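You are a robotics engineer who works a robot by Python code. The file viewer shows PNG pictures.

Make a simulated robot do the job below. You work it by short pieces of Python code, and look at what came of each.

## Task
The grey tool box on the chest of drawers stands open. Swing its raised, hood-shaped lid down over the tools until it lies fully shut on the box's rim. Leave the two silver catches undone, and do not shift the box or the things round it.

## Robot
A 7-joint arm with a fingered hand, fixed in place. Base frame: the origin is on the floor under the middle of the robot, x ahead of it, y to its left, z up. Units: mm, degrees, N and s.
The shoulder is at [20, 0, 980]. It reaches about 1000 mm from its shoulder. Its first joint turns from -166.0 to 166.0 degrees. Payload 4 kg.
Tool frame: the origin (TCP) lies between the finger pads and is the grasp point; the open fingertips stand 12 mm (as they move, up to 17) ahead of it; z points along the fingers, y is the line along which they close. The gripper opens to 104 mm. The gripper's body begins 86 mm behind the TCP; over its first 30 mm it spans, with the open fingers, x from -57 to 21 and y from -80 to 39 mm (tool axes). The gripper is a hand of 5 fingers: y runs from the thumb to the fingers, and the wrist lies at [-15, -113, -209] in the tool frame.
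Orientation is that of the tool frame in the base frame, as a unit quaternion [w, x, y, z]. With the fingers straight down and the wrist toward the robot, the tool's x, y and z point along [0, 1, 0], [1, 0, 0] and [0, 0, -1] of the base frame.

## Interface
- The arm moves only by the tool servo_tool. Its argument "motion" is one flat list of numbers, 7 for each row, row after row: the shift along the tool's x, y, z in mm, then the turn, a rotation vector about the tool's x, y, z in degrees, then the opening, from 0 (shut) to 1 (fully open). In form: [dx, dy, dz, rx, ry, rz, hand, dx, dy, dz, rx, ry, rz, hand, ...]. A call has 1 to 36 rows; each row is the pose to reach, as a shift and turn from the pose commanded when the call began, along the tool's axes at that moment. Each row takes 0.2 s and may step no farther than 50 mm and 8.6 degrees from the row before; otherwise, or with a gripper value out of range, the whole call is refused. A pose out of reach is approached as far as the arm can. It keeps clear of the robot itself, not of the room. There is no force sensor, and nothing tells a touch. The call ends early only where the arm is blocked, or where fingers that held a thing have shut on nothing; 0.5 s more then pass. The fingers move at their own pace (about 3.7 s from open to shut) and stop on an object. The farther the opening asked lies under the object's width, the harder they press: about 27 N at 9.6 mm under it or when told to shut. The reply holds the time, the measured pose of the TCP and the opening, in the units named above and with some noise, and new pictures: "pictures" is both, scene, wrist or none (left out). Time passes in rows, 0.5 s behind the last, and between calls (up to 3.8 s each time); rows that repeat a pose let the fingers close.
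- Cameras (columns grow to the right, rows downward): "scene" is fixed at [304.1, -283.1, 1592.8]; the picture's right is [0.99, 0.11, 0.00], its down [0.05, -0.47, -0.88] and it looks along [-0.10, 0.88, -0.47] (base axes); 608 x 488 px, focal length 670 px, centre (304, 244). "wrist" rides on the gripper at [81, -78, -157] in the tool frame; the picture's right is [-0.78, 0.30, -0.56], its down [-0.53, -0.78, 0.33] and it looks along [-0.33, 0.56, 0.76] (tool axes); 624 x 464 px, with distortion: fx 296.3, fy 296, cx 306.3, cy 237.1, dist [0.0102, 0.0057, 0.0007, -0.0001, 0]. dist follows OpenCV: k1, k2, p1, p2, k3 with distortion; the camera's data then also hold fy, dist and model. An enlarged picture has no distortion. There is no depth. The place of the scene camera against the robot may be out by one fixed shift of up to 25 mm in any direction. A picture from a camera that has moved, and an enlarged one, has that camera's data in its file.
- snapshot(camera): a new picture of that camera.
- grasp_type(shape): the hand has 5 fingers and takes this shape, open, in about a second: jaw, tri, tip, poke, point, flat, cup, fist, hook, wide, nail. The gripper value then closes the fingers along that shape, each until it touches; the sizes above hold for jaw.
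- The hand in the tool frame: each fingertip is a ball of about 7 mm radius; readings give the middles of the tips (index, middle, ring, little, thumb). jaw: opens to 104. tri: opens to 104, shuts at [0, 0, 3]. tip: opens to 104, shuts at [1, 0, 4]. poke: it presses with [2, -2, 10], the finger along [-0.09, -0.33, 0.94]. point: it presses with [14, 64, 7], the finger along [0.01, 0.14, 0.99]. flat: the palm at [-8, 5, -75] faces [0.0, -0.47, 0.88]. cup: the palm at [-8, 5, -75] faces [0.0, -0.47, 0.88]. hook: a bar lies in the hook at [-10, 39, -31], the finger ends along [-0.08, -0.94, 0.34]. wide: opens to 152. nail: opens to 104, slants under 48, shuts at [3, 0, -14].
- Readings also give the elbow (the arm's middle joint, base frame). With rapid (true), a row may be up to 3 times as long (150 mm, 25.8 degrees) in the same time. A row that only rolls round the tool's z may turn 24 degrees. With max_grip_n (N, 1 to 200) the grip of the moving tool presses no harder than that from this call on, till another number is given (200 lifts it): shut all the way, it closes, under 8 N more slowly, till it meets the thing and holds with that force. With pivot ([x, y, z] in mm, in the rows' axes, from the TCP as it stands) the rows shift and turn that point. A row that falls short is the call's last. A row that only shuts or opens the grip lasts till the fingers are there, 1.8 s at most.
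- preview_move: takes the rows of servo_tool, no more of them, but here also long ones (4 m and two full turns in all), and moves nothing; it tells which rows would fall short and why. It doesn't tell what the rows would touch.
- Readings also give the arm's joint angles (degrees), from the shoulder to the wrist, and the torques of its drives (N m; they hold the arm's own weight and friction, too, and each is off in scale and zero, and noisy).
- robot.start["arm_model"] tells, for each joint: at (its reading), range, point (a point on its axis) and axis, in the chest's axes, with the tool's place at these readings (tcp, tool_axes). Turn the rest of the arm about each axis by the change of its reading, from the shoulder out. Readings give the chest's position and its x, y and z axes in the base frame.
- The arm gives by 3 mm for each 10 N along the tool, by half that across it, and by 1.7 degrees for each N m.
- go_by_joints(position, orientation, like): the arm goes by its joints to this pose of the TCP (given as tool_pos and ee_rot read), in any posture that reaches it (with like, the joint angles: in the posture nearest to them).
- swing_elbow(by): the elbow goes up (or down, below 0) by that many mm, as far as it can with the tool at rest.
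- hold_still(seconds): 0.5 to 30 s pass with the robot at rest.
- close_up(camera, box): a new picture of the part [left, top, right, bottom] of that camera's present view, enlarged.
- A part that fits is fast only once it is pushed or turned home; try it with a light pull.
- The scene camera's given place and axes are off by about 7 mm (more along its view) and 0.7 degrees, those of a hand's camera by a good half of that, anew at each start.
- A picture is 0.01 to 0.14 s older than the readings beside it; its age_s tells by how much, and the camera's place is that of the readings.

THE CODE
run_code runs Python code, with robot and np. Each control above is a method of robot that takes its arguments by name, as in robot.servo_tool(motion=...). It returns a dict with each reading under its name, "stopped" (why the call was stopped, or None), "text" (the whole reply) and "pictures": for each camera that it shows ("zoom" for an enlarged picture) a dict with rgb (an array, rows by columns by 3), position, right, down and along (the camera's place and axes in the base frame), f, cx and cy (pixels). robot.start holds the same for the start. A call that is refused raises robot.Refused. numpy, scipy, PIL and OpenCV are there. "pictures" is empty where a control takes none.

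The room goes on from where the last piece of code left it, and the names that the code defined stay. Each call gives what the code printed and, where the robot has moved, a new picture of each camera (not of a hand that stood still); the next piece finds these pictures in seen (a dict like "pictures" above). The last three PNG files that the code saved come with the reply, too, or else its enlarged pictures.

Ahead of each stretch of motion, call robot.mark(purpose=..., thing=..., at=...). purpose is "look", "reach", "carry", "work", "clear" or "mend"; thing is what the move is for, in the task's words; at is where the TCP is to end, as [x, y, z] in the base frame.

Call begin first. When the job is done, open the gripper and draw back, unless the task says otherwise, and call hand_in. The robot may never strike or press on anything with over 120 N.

Request:
begin()

```text
The code runs in /workdir/runs/start0.
time: 0.0
tool_pos: [-7.0, 355.2, 1263.0]
ee_rot: [0.0, 0.707, 0.707, 0.0]
width: 103.8
shape: jaw
fingertips: [[6.3, 58.5, 3.0], [-10.6, 58.9, 4.7], [-28.1, 58.9, -0.4], [-43.1, 56.7, -18.9], [-0.4, -60.2, 2.1]]
joint angles: [-10.4, -14.6, 82.3, 72.2, -24.0, 109.6, 84.0]
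joint torques: [0.2, 3.71, -1.92, -7.86, -0.86, -0.1, -0.01]
elbow: [-72.7, -18.7, 1348.1]
chest position: [0.3, -0.7, 980.3]
chest axes: [[1.0, -0.0002, 0.0], [0.0002, 1.0, 0.0], [0.0, 0.0, 1.0]]
at 0 s; pictures: scene, wrist
```

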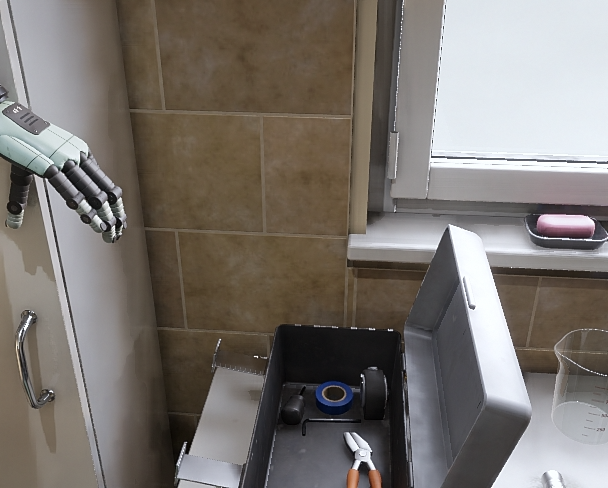

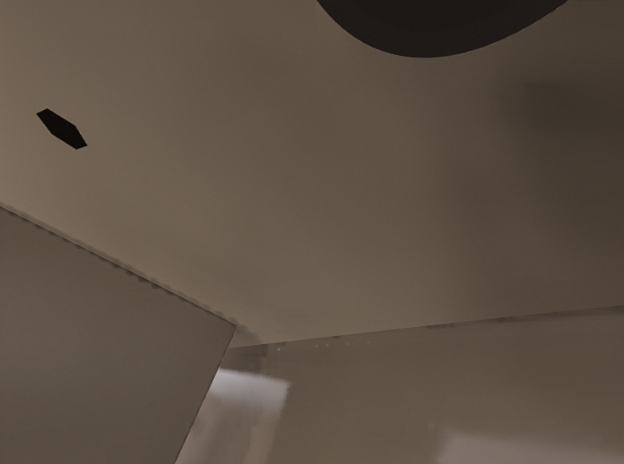

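```python
import json
from PIL import Image
s=robot.start
print(s.keys())
print(s['arm_model'])
for k,p in s['pictures'].items():
    print(k,{a:b for a,b in p.items() if a!='rgb'})
Image.fromarray(s['pictures']['scene']['rgb']).resize((1216,976),Image.LANCZOS).save('scene0.png')
z=robot.close_up(camera='scene',box=[160,200,560,488])
print(z['text'])
print({a:b for a,b in z['pictures']['zoom'].items() if a!='rgb'}, z['pictures']['zoom']['rgb'].shape)
Image.fromarray(z['pictures']['zoom']['rgb']).save('z0.png')
```

```text
dict_keys(['stopped', 'text', 'time', 'tool_pos', 'ee_rot', 'width', 'shape', 'fingertips', 'joint angles', 'joint torques', 'elbow', 'chest position', 'chest axes', 'pictures', 'arm_model'])
{'at': [-10.38, -14.58, 82.27, 72.18, -24.01, 109.65, 83.98], 'range': [[-164.0, 164.0], [-84.0, 118.0], [-147.0, 147.0], [2.0, 152.0], [-164.0, 164.0], [-115.0, 115.0], [-172.0, 172.0]], 'point': [[20.0, 0.0, -190.0], [20.0, 0.0, 0.0], [-8.2, -5.2, 110.3], [-74.1, -17.2, 367.8], [-89.2, 96.6, 407.7], [-121.1, 338.6, 492.6], [-79.0, 338.6, 436.7]], 'axis': [[0.0, 0.0, -1.0], [-0.1801, 0.9836, 0.0], [-0.2477, -0.0453, 0.9678], [-0.9675, -0.0403, -0.2495], [-0.1237, 0.9364, 0.3285], [-0.7941, 0.1051, -0.5986], [0.602, 0.0006, -0.7985]], 'slides': [False, False, False, False, False, False, False], 'tcp': [-7.6, 353.7, 283.4], 'tool_axes': [[-0.0001, 1.0, 0.0006], [1.0, 0.0001, 0.0002], [0.0002, 0.0006, -1.0]]}
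scene {'position': array([ 304.1, -283.1, 1592.8]), 'right': array([0.994 , 0.1096, 0.    ]), 'down': array([ 0.052 , -0.4713, -0.8805]), 'along': array([-0.0965,  0.8751, -0.4741]), 'f': 670.4, 'cx': 304.0, 'cy': 244.0, 'age_s': 0.036}
wrist {'position': array([ -84.7,  434.8, 1419.8]), 'right': array([ 0.2944, -0.7767,  0.5569]), 'down': array([-0.777 , -0.5338, -0.3338]), 'along': array([ 0.5566, -0.3345, -0.7605]), 'f': 296.3, 'cx': 306.3, 'cy': 237.1, 'fy': 296.0, 'dist': array([ 0.0102,  0.0057,  0.0007, -0.0001,  0.    ]), 'model': 'radial', 'age_s': 0.043}
1.52 times; it has an f, cx and cy of its own
{'position': array([ 304.1, -283.1, 1592.8]), 'right': array([0.994 , 0.1096, 0.    ]), 'down': array([ 0.052 , -0.4713, -0.8805]), 'along': array([-0.0965,  0.8751, -0.4741]), 'f': 1019.0, 'cx': 218.9, 'cy': 117.1, 'age_s': 0.036} (488, 608, 3)
at 0 s; pictures: scene0.png, z0.png
```

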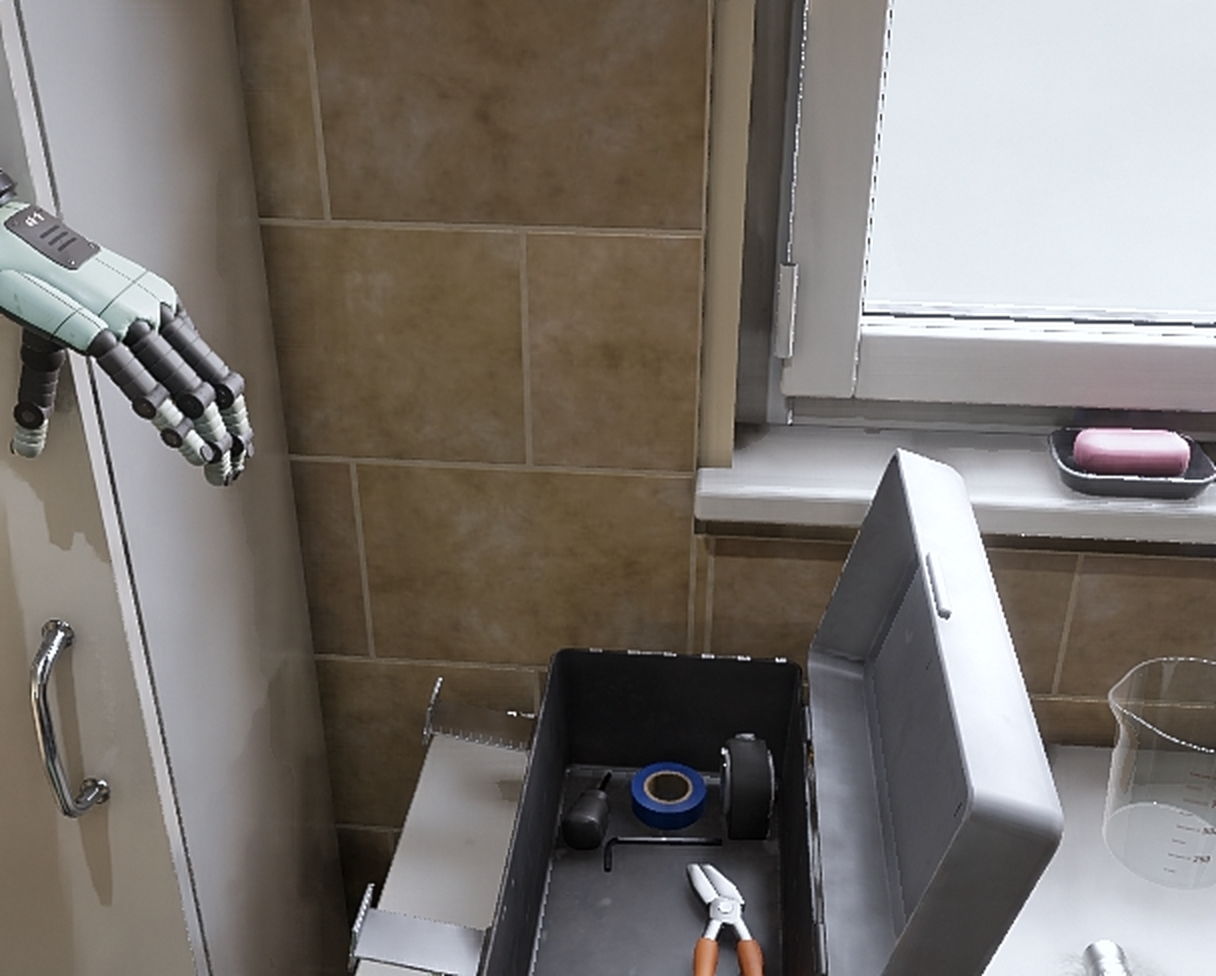

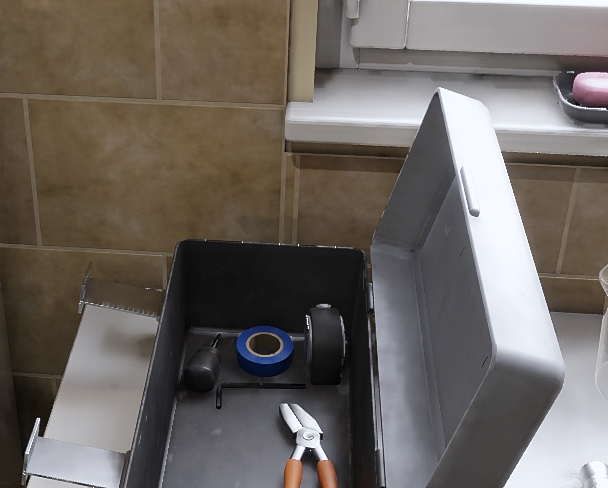

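```python
Z={}
def cu(name,cam,box,scale=2):
    z=robot.close_up(camera=cam,box=box)['pictures']['zoom']
    Z[name]=z
    im=Image.fromarray(z['rgb']); im=im.resize((im.width*scale,im.height*scale),Image.LANCZOS); im.save(name+'.png')
    print(name,z['f'],z['cx'],z['cy'],z['rgb'].shape)
    return z
cu('a','scene',[380,210,550,346])
cu('b','scene',[380,352,550,488])
cu('c','scene',[160,300,394,488])
```

```text
a 2397.6 -271.8 122.4 (488, 608, 3)
b 2397.6 -271.8 -384.7 (488, 608, 3)
c 1740.1 374.1 -145.4 (488, 608, 3)
at 0 s; pictures: a.png, b.png, c.png
```

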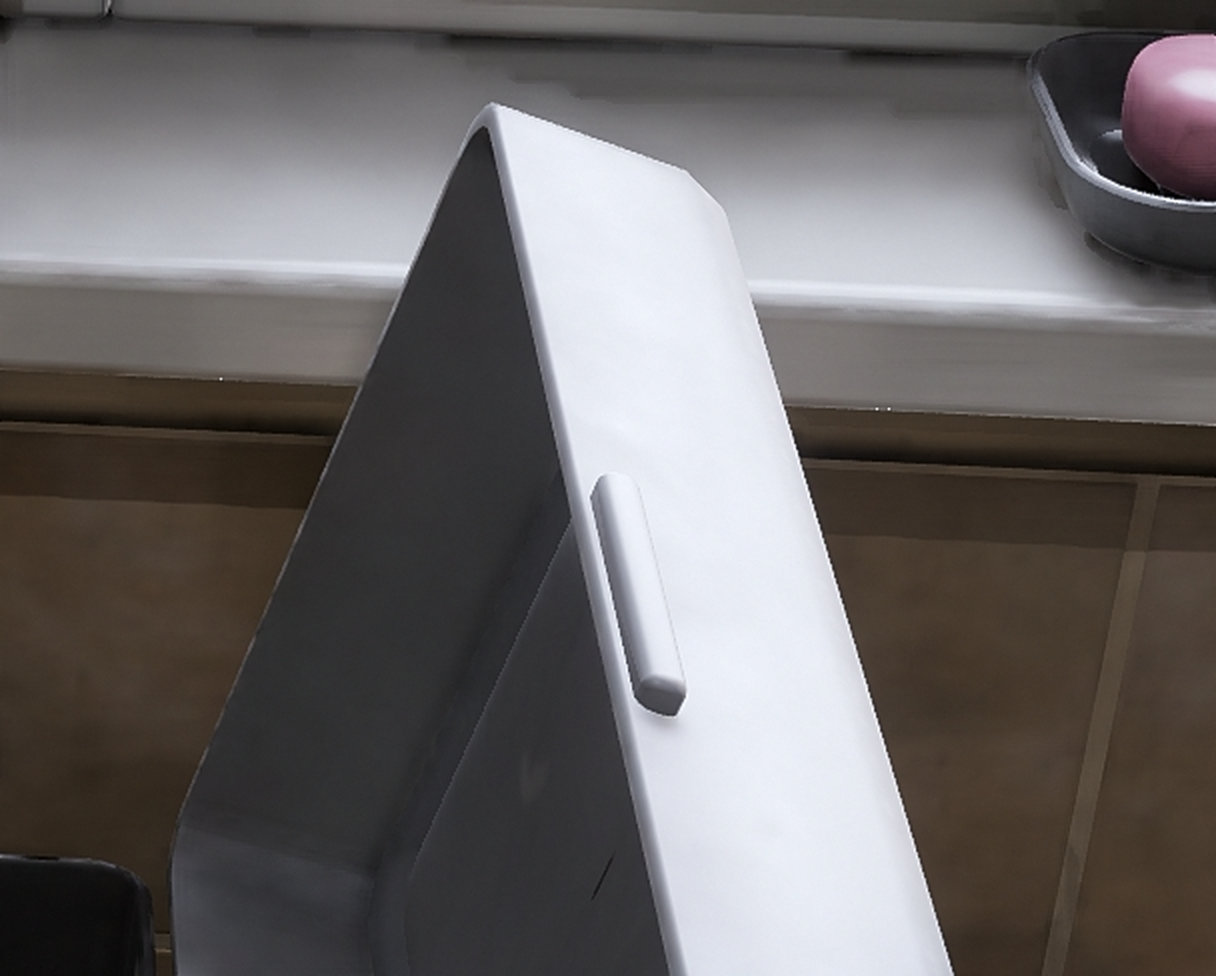

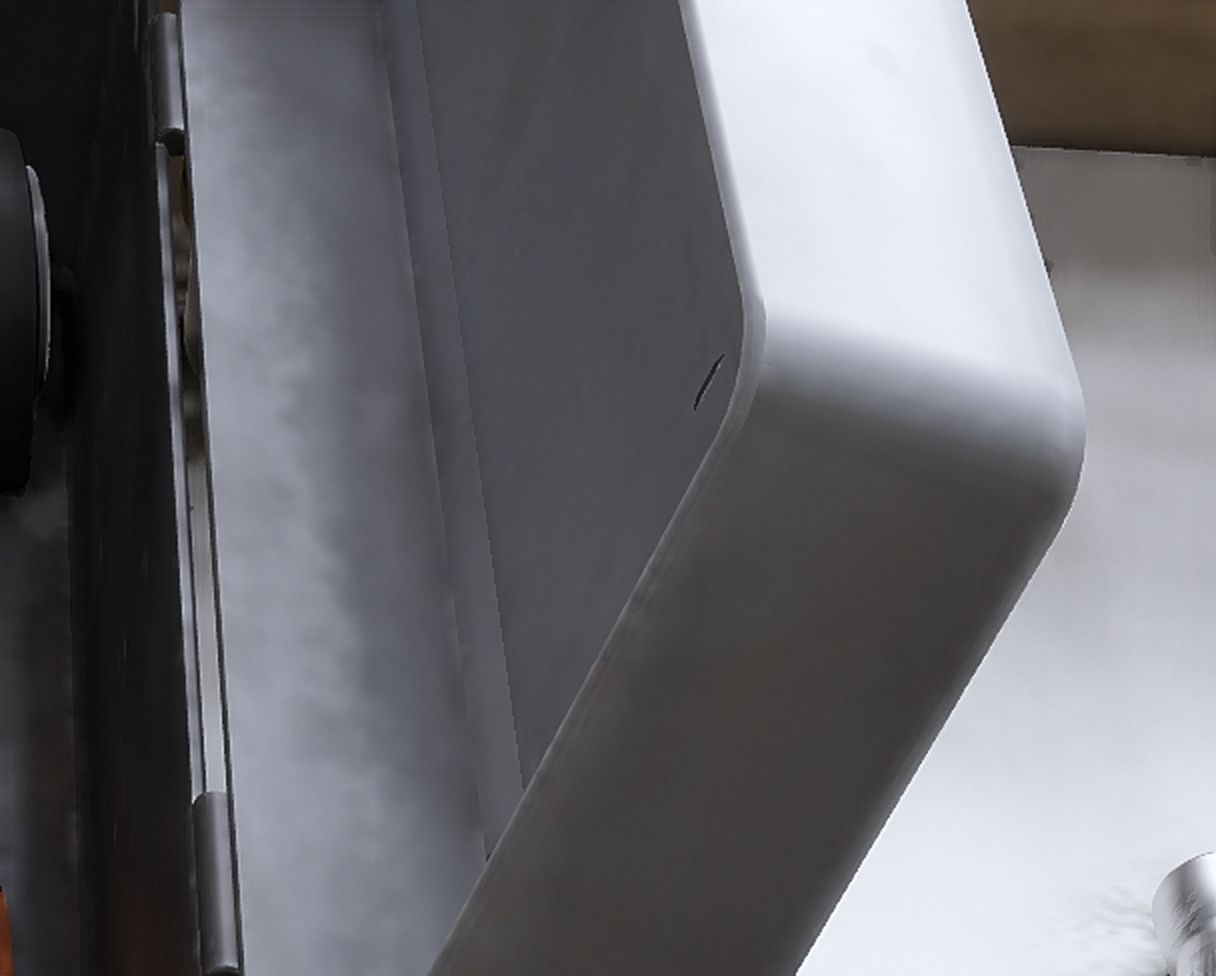

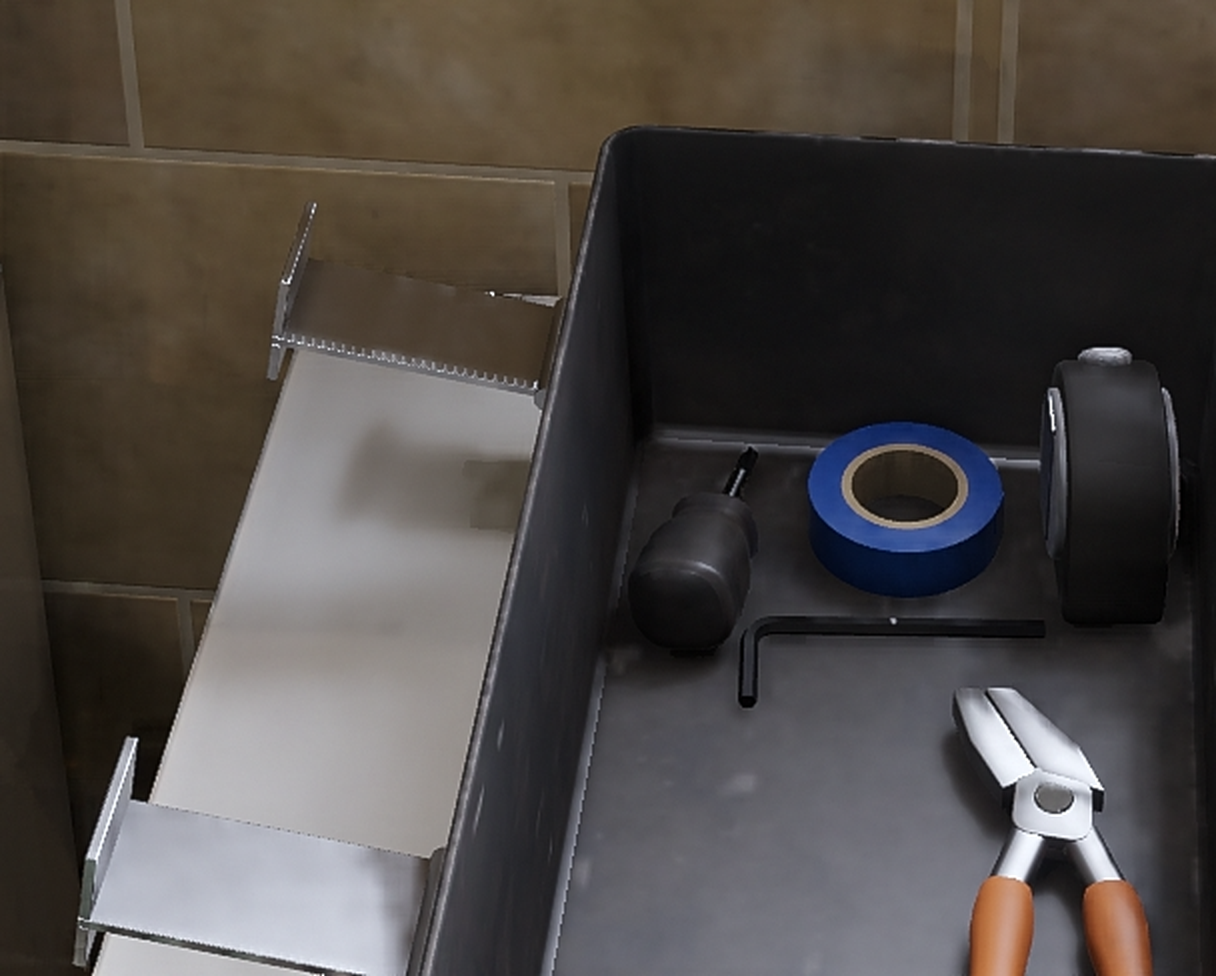

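```python
from scipy.optimize import least_squares
from scipy.spatial.transform import Rotation as Rot
def ray(p,u,v,scale=1):
    u=(u+0.5)/scale-0.5 if scale!=1 else u; v=(v+0.5)/scale-0.5 if scale!=1 else v
    d=np.array(p['along'])+(u-p['cx'])/p['f']*np.array(p['right'])+(v-p['cy'])/p.get('fy',p['f'])*np.array(p['down'])
    return np.array(p['position']),d/np.linalg.norm(d)
def proj(p,X):
    d=np.atleast_2d(X)-np.array(p['position'])
    z=d@np.array(p['along'])
    return np.c_[p['cx']+p['f']*(d@np.array(p['right']))/z,p['cy']+p.get('fy',p['f'])*(d@np.array(p['down']))/z]
def frames(x0,y0,z0,yaw,ang):
    c,s_=np.cos(np.radians(yaw)),np.sin(np.radians(yaw))
    U=np.array([s_,-c,0]);V=np.array([-c,-s_,0]);Wv=np.array([0,0,1.])
    a=np.radians(ang)
    R=V*np.cos(a)+Wv*np.sin(a);N=-V*np.sin(a)+Wv*np.cos(a)
    return np.array([x0,y0,z0]),U,V,Wv,R,N
obs=[('bfar','c',640,126),('bfar','c',1210,155),('bfront','c',598,160),('bfront','c',448,840),
('hinge','b',166,20),('hinge','b',172,135),('hinge','b',211,800),('hinge','b',222,965),
('lfree','a',499,112),('lfree','a',687,970),('lfree','b',696,2),('lfree','b',760,290),
('lfar','a',463,148),('lfar','a',182,812),('lnear','b',742,425),('lnear','b',445,970),
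('lneartop','b',1065,527),('lneartop','b',797,970),('ltop','a',726,212),('ltop','a',950,970),('ltop','b',1060,320)]
def lines(q,z0):
    x0,y0,yaw,W,L,ang,H=q
    O,U,V,Wv,R,N=frames(x0,y0,z0,yaw,ang)
    return dict(bfar=(O,V),bfront=(O+W*V,U),hinge=(O,U),lfree=(O+W*R,U),lfar=(O,R),lnear=(O+L*U,R),lneartop=(O+(L-3)*U+H*N,R),ltop=(O+(W-3)*R+(H-3)*N,U))
def res(q,z0):
    Ls=lines(q,z0);r=[]
    for n,im,u,v in obs:
        o,d=ray(Z[im],u,v,2);P,D=Ls[n];nn=np.cross(d,D);nn/=np.linalg.norm(nn);r.append((P-o)@nn)
    return np.array(r)
for z0 in (900,950,1000,1050):
    f=least_squares(res,[350,600,0,170,300,110,50],args=(z0,))
    print(z0,f.x.round(1),np.abs(f.fun).max().round(1))
print(f.fun.round(1))
cu('d','scene',[0,60,240,253])
cu('e','scene',[448,310,608,488])
```

```text
900 [369.2 696.2   1.  222.5 421.7 105.7  55. ] 1.3
950 [364.6 625.5   1.  206.5 391.1 105.7  51.4] 1.2
1000 [359.9 554.8   1.  190.5 360.5 105.7  47.7] 1.2
1050 [355.2 484.2   1.  174.4 329.9 105.7  44. ] 1.2
[ 0.3 -0.1  0.4  0.5 -0.3 -0.5 -0.7 -0.6  0.1 -0.1 -0.2 -0.2  1.  -0.5
 -0.7 -1.2  0.9  0.8  0.9  0.4  0.4]
d 1695.1 768.7 465.2 (488, 608, 3)
e 1837.9 -225.4 -180.9 (488, 608, 3)
at 0 s; pictures: d.png, e.png
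```

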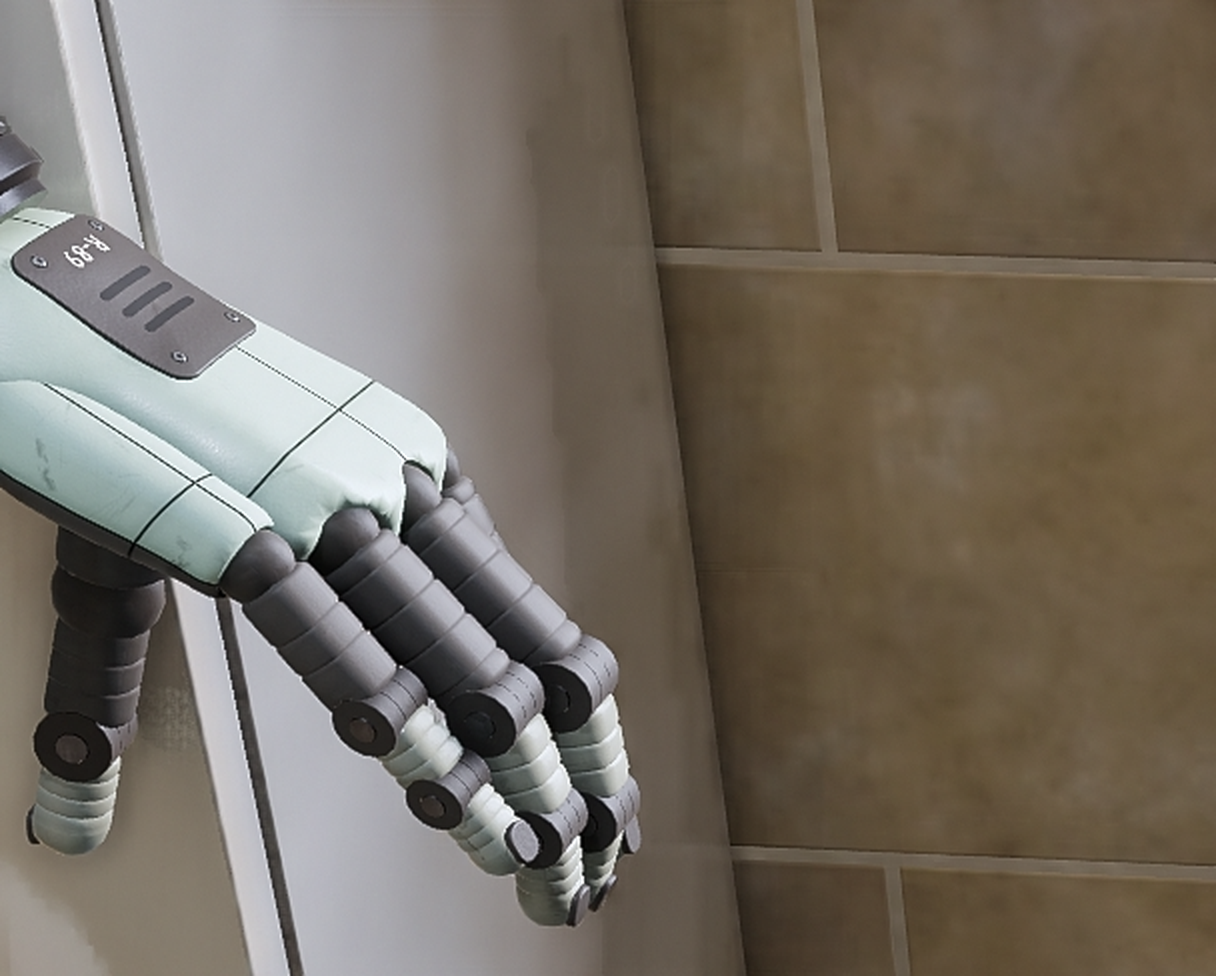

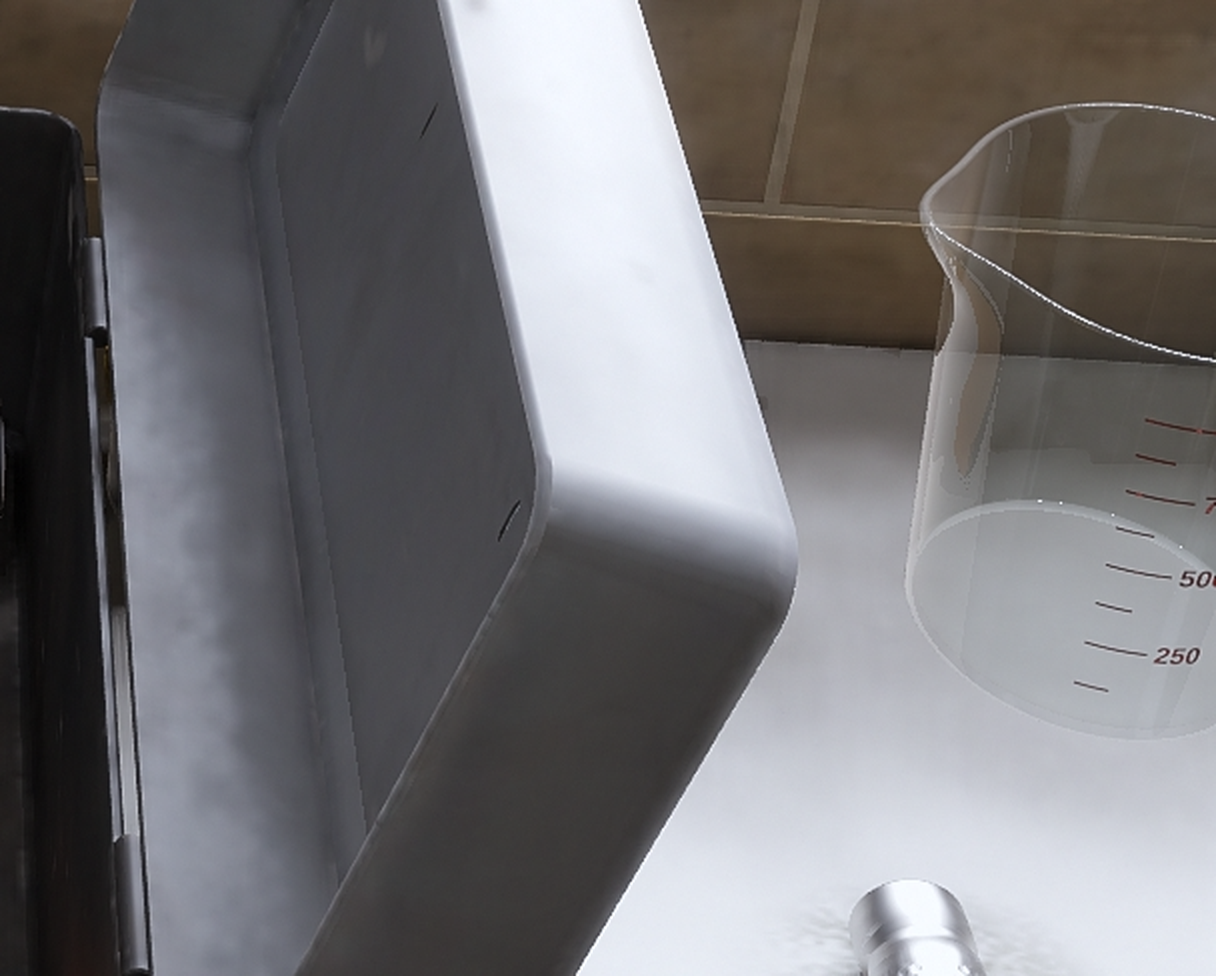

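```python
R0=np.array([[0,1,0],[1,0,0],[0,0,-1.]]).T
def ori(phi,yaw=0,lean=0):
    # phi: fingers tilt from straight down toward +x
    return Rot.from_euler('z',yaw,degrees=True).as_matrix()@Rot.from_euler('x',lean,degrees=True).as_matrix()@Rot.from_euler('y',-phi,degrees=True).as_matrix()@R0
print(ori(30).round(2))
cmd=dict(p=np.array(s['tool_pos'],float),R=R0.copy(),g=1.0)
def rows_for(poses):
    out=[]
    for p,R,g in poses:
        d=cmd['R'].T@(np.array(p)-cmd['p']); rv=Rot.from_matrix(cmd['R'].T@R).as_rotvec(degrees=True)
        out+= [float(x) for x in (*d,*rv,min(1,max(0,g)))]
    return out
LOG=[]
def run(poses,**kw):
    r=robot.servo_tool(motion=rows_for(poses),**kw)
    cmd.update(p=np.array(poses[-1][0],float),R=poses[-1][1].copy(),g=poses[-1][2])
    LOG.append(r);print(r['text']);print('stopped',r['stopped'],'cmd',cmd['p'].round(1))
    return r
def ease(n):
    t=np.arange(1,n+1)/n
    return 0.5-0.5*np.cos(np.pi*t)
def line(p,R,g,n):
    rv=Rot.from_matrix(cmd['R'].T@R).as_rotvec()
    return [(cmd['p']+(np.array(p)-cmd['p'])*t,cmd['R']@Rot.from_rotvec(rv*t).as_matrix(),cmd['g']+(g-cmd['g'])*t) for t in ease(n)]
P=line([225,350,1255],ori(-5),1.0,10)
pv=robot.preview_move(motion=rows_for(P));print(pv['text'])
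```

```text
[[ 0.    0.87  0.5 ]
 [ 1.    0.    0.  ]
 [ 0.    0.5  -0.87]]
every row is in reach
fingertips at the last pose, as now bent (base frame): [[282.0, 355.0, 1247.0], [283.0, 338.0, 1246.0], [283.0, 321.0, 1250.0], [283.0, 306.0, 1269.0], [165.0, 349.0, 1259.0]]
at 0 s; pictures: scene, wrist
```

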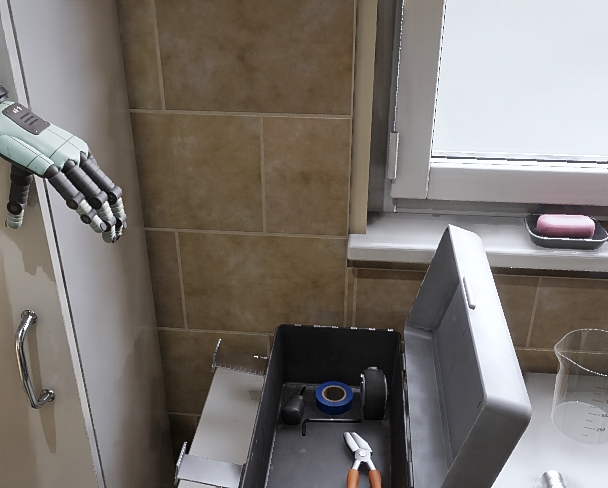

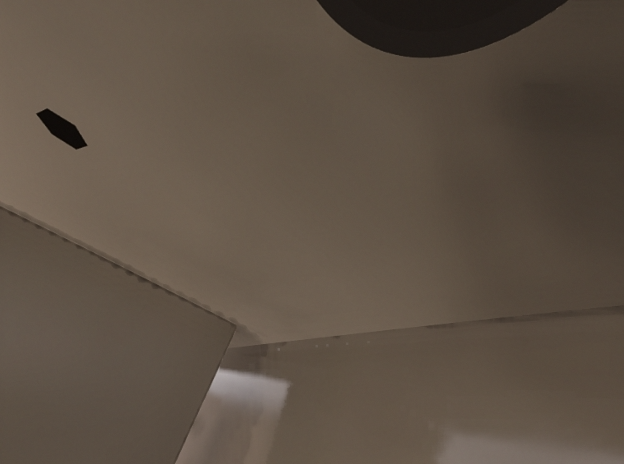

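```python
robot.mark(purpose='reach',thing='raised lid of the grey tool box',at=[225,350,1255])
r1=run(P)
```

```text
time: 2.5
tool_pos: [225.0, 347.5, 1255.8]
ee_rot: [-0.029, 0.705, 0.708, -0.032]
width: 103.8
shape: jaw
fingertips: [[6.3, 58.5, 3.0], [-10.6, 58.9, 4.7], [-28.1, 58.9, -0.4], [-43.1, 56.7, -18.9], [-0.4, -60.2, 2.1]]
joint angles: [-14.4, -3.2, 53.9, 74.3, -27.2, 94.3, 63.0]
joint torques: [0.5, -3.74, -0.64, -8.44, -0.81, -0.4, -0.04]
elbow: [-1.5, -3.5, 1359.4]
joints allow a turn about the tool's z of: [20.0, -150.0]
chest position: [0.3, -0.7, 980.3]
chest axes: [[1.0, 0.0, 0.0], [0.0, 1.0, 0.0], [0.0, 0.0, 1.0]]
stopped None cmd [ 225.  350. 1255.]
at 2 s; pictures: scene, wrist
```

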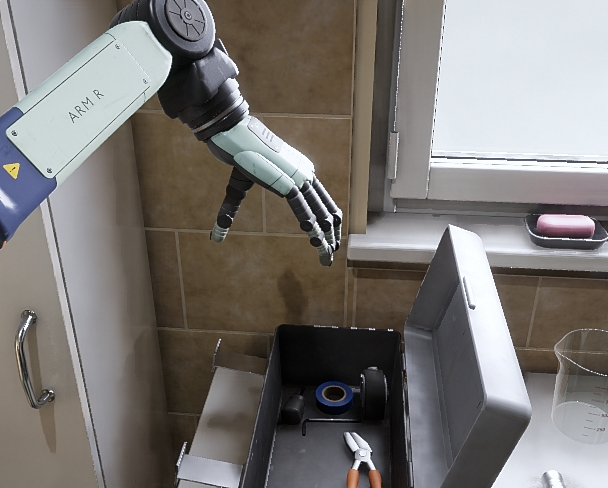

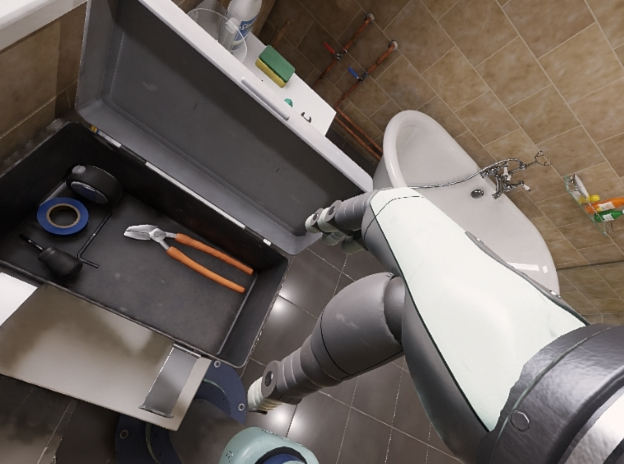

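```python
S1=dict(seen)
print({a:b for a,b in seen['wrist'].items() if a!='rgb'})
cu('w1','wrist',[40,0,340,223])
cu('w2','wrist',[160,60,400,290])
cu('w3','wrist',[0,210,310,440])
```

```text
{'position': array([ 161.1,  429.5, 1417.9]), 'right': array([ 0.3433, -0.7733,  0.533 ]), 'down': array([-0.8016, -0.537 , -0.2629]), 'along': array([ 0.4895, -0.3369, -0.8043]), 'f': 296.3, 'cx': 306.3, 'cy': 237.1, 'fy': 296.0, 'dist': array([ 0.0102,  0.0057,  0.0007, -0.0001,  0.    ]), 'model': 'radial', 'age_s': 0.037}
w1 613.3 549.5 487.6 (458, 624, 3)
w2 591.6 364.0 352.7 (458, 624, 3)
w3 593.9 610.0 54.3 (458, 624, 3)
at 2 s; pictures: w1.png, w2.png, w3.png
```

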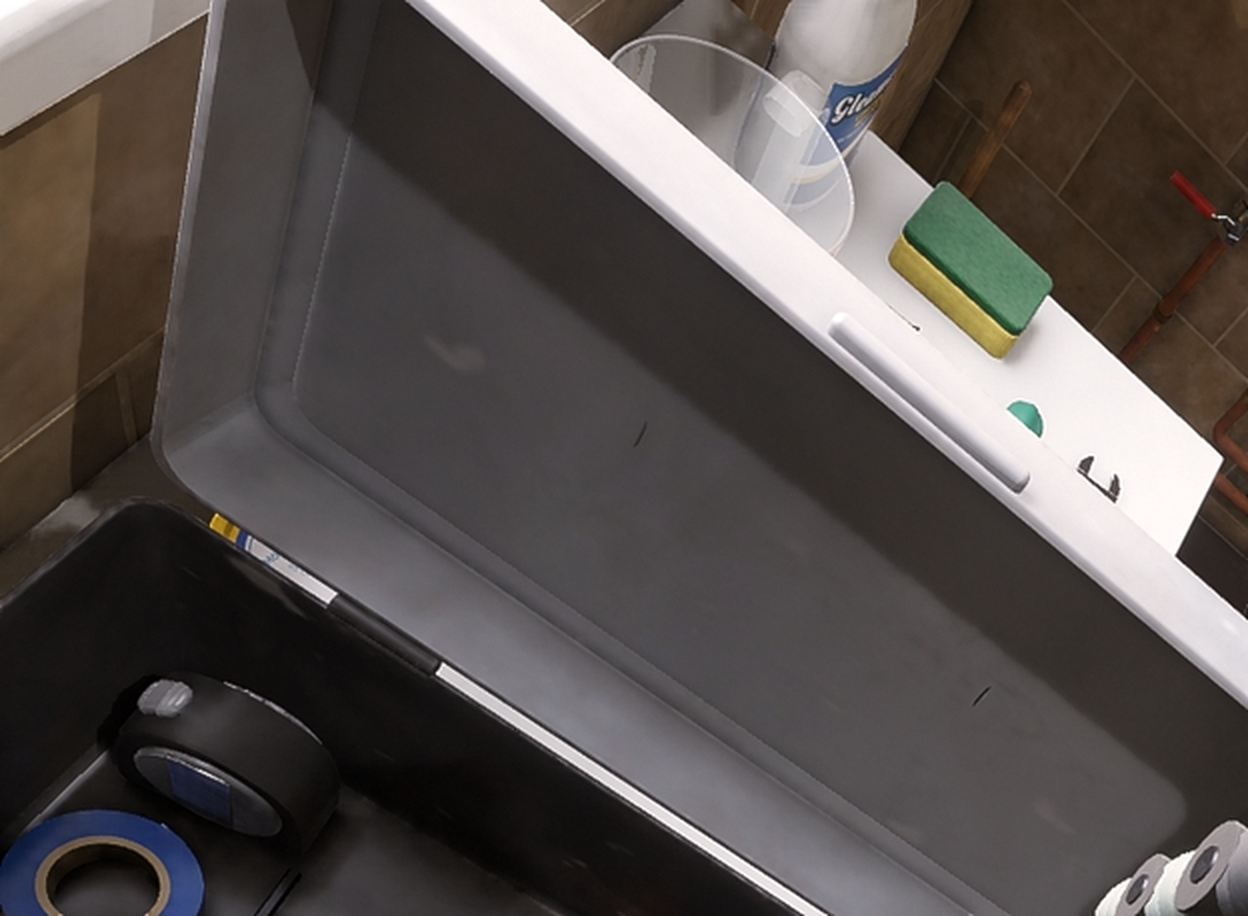

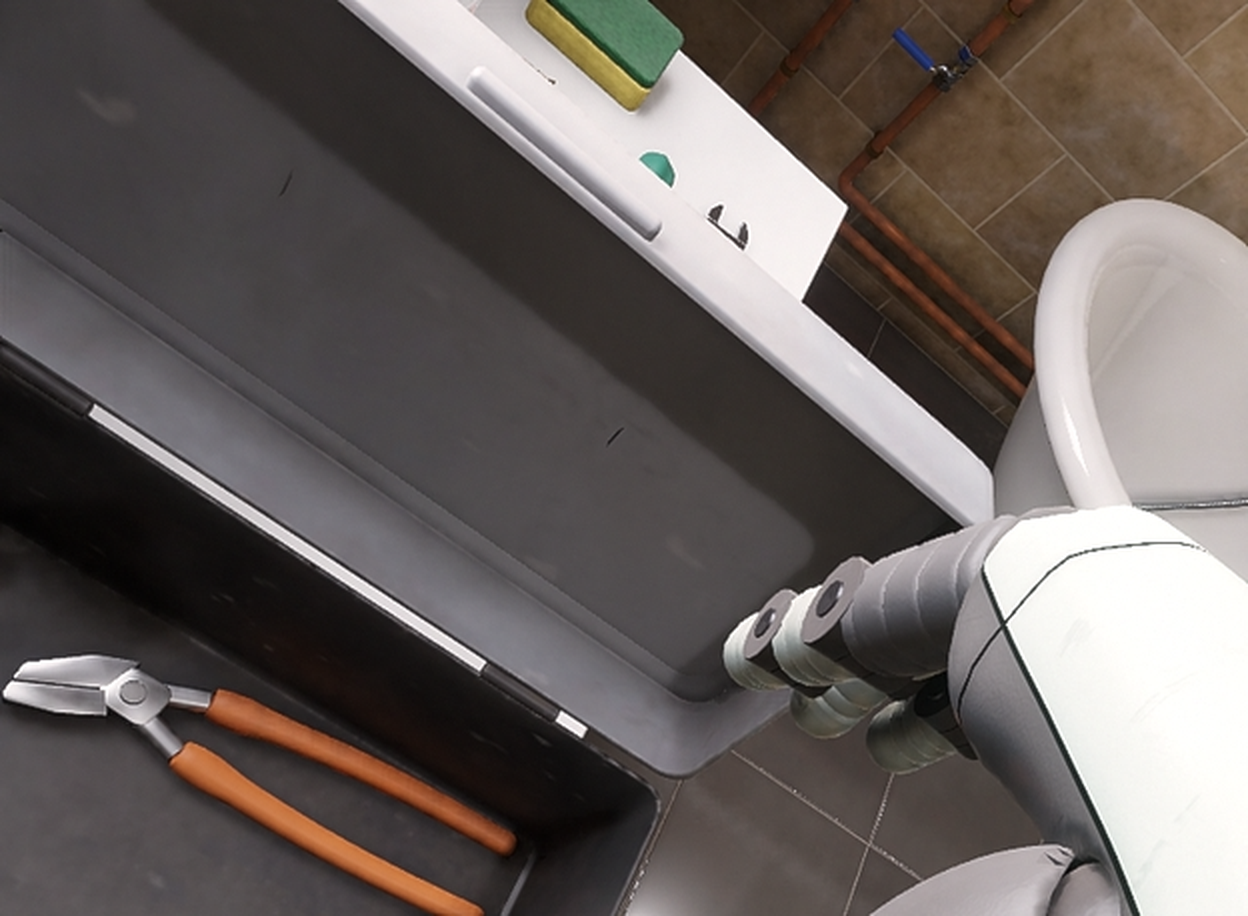

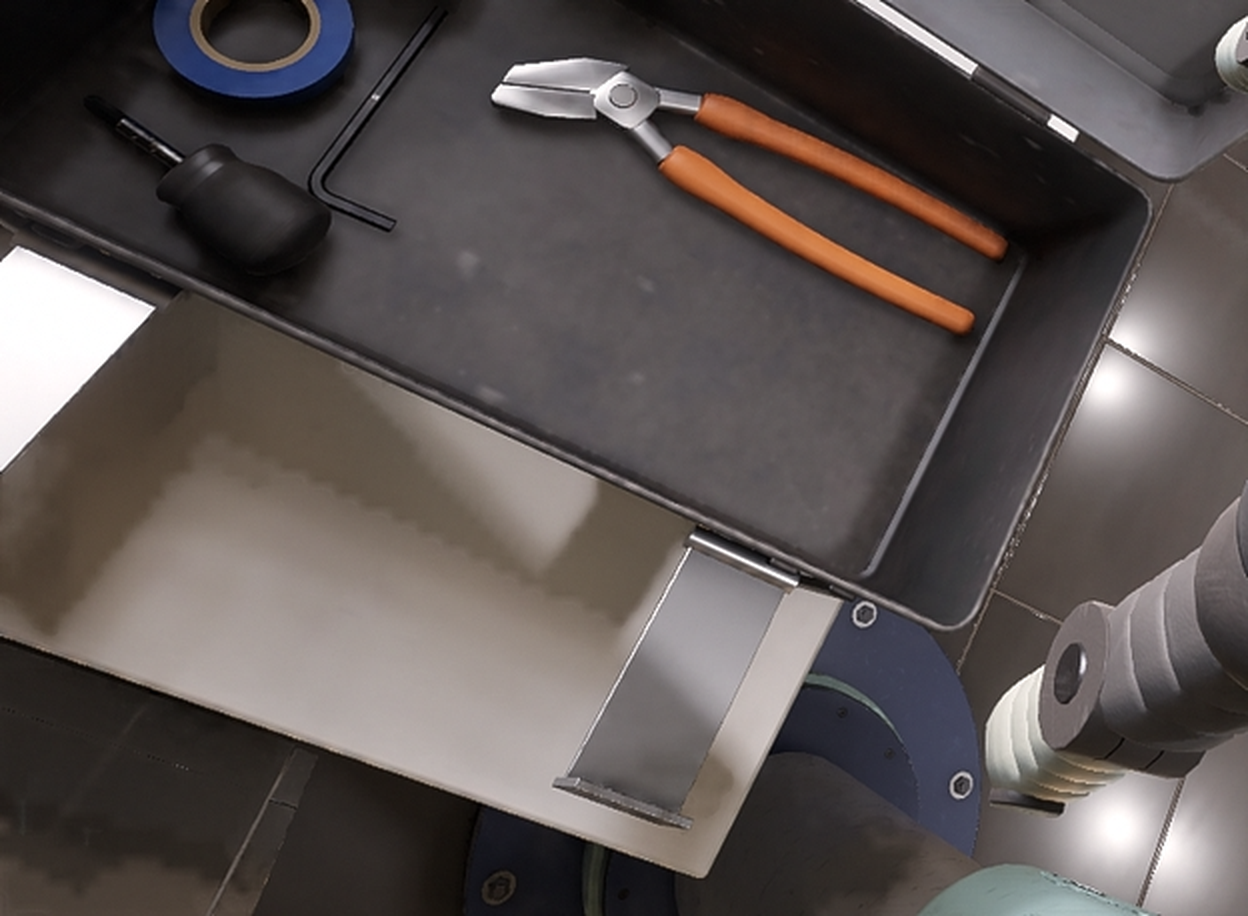

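```python
from PIL import ImageDraw
def RofQ(q): return Rot.from_quat([q[1],q[2],q[3],q[0]]).as_matrix()
def tips(r): return np.array(r['tool_pos'])+np.array(r['fingertips'])@RofQ(r['ee_rot']).T
z=cu('h1','scene',[170,110,370,270])
def overlay(name,pts,out=None,segs=(),scale=2,cam=None,rad=3):
    z=Z[name];c=cam or z
    im=Image.fromarray(z['rgb']); im=im.resize((im.width*scale,im.height*scale),Image.LANCZOS);d=ImageDraw.Draw(im)
    if len(pts):
        for u,v in (proj(c,pts)+0.5)*scale-0.5: d.ellipse([u-rad,v-rad,u+rad,v+rad],outline='red')
    for a,b in segs:
        q=(proj(c,np.array([a,b]))+0.5)*scale-0.5; d.line(list(q.ravel()),fill='lime')
    im.save((out or name)+'.png')
overlay('h1',tips(r1));overlay('d',tips(s))
print(proj(Z['h1'],tips(r1))*2,proj(Z['d'],tips(s))*2)
pts=dict(tabfar=[('a',615,480),('w1',838,320)],tabnear=[('a',660,683),('w1',1022,477)],mfar=[('a',603,877),('w1',641,434)],mnear=[('b',708,381),('w1',981,696),('w2',616,436)],
k1=[('b',166,22),('w1',333,598)],k2=[('b',172,142),('w1',439,668)],k3=[('b',210,803),('w2',485,667)],rivet=[('c',1052,797),('w3',623,95),('w2',131,690)],tape=[('c',905,486),('w1',105,880)],key=[('c',748,702),('w3',392,226)])
def tri(ob,cams=None):
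    A=np.zeros((3,3));b=np.zeros(3);rs=[]
    for im,u,v in ob:
        o,d=ray((cams or Z)[im],u,v,2);M=np.eye(3)-np.outer(d,d);A+=M;b+=M@o;rs.append((o,M))
    X=np.linalg.solve(A,b);return X,[M@(X-o) for o,M in rs]
for k,ob in pts.items():
    X,e=tri(ob);print(k,X.round(1),e[0].round(1))
```

```text
h1 2038.0 407.4 408.2 (488, 608, 3)
[[1090.13604779  830.19896152]
 [1086.80375901  884.76549029]
 [1085.53739326  908.50098918]
 [1081.20506719  854.02603955]
 [ 423.68267296  759.26681957]] [[717.67691672 821.80041952]
 [695.24453319 863.6253443 ]
 [665.24329695 879.79571825]
 [619.19880169 832.53580216]
 [187.66289681 805.36987674]]
tabfar [ 432.5  464.8 1159. ] [4.4 2.3 5.1]
tabnear [ 434.3  402.7 1156.9] [4.8 2.3 5. ]
mfar [ 448.9  504.4 1047. ] [6.5 3.  5.8]
mnear [ 455.2  362.2 1043.2] [8.9 3.7 6.5]
k1 [374.6 559.  960.5] [9.6 3.8 5.8]
k2 [375.3 520.6 958.5] [9.7 3.7 5.6]
k3 [378.6 344.5 951.6] [9.7 3.3 4.2]
rivet [326.1 458.6 849.4] [15.6  5.   5.1]
tape [273.1 577.3 856.3] [13.5  4.4  4.2]
key [231.  498.3 833.7] [12.9  3.7  2.3]
at 2 s; pictures: h1.png, d.png
```

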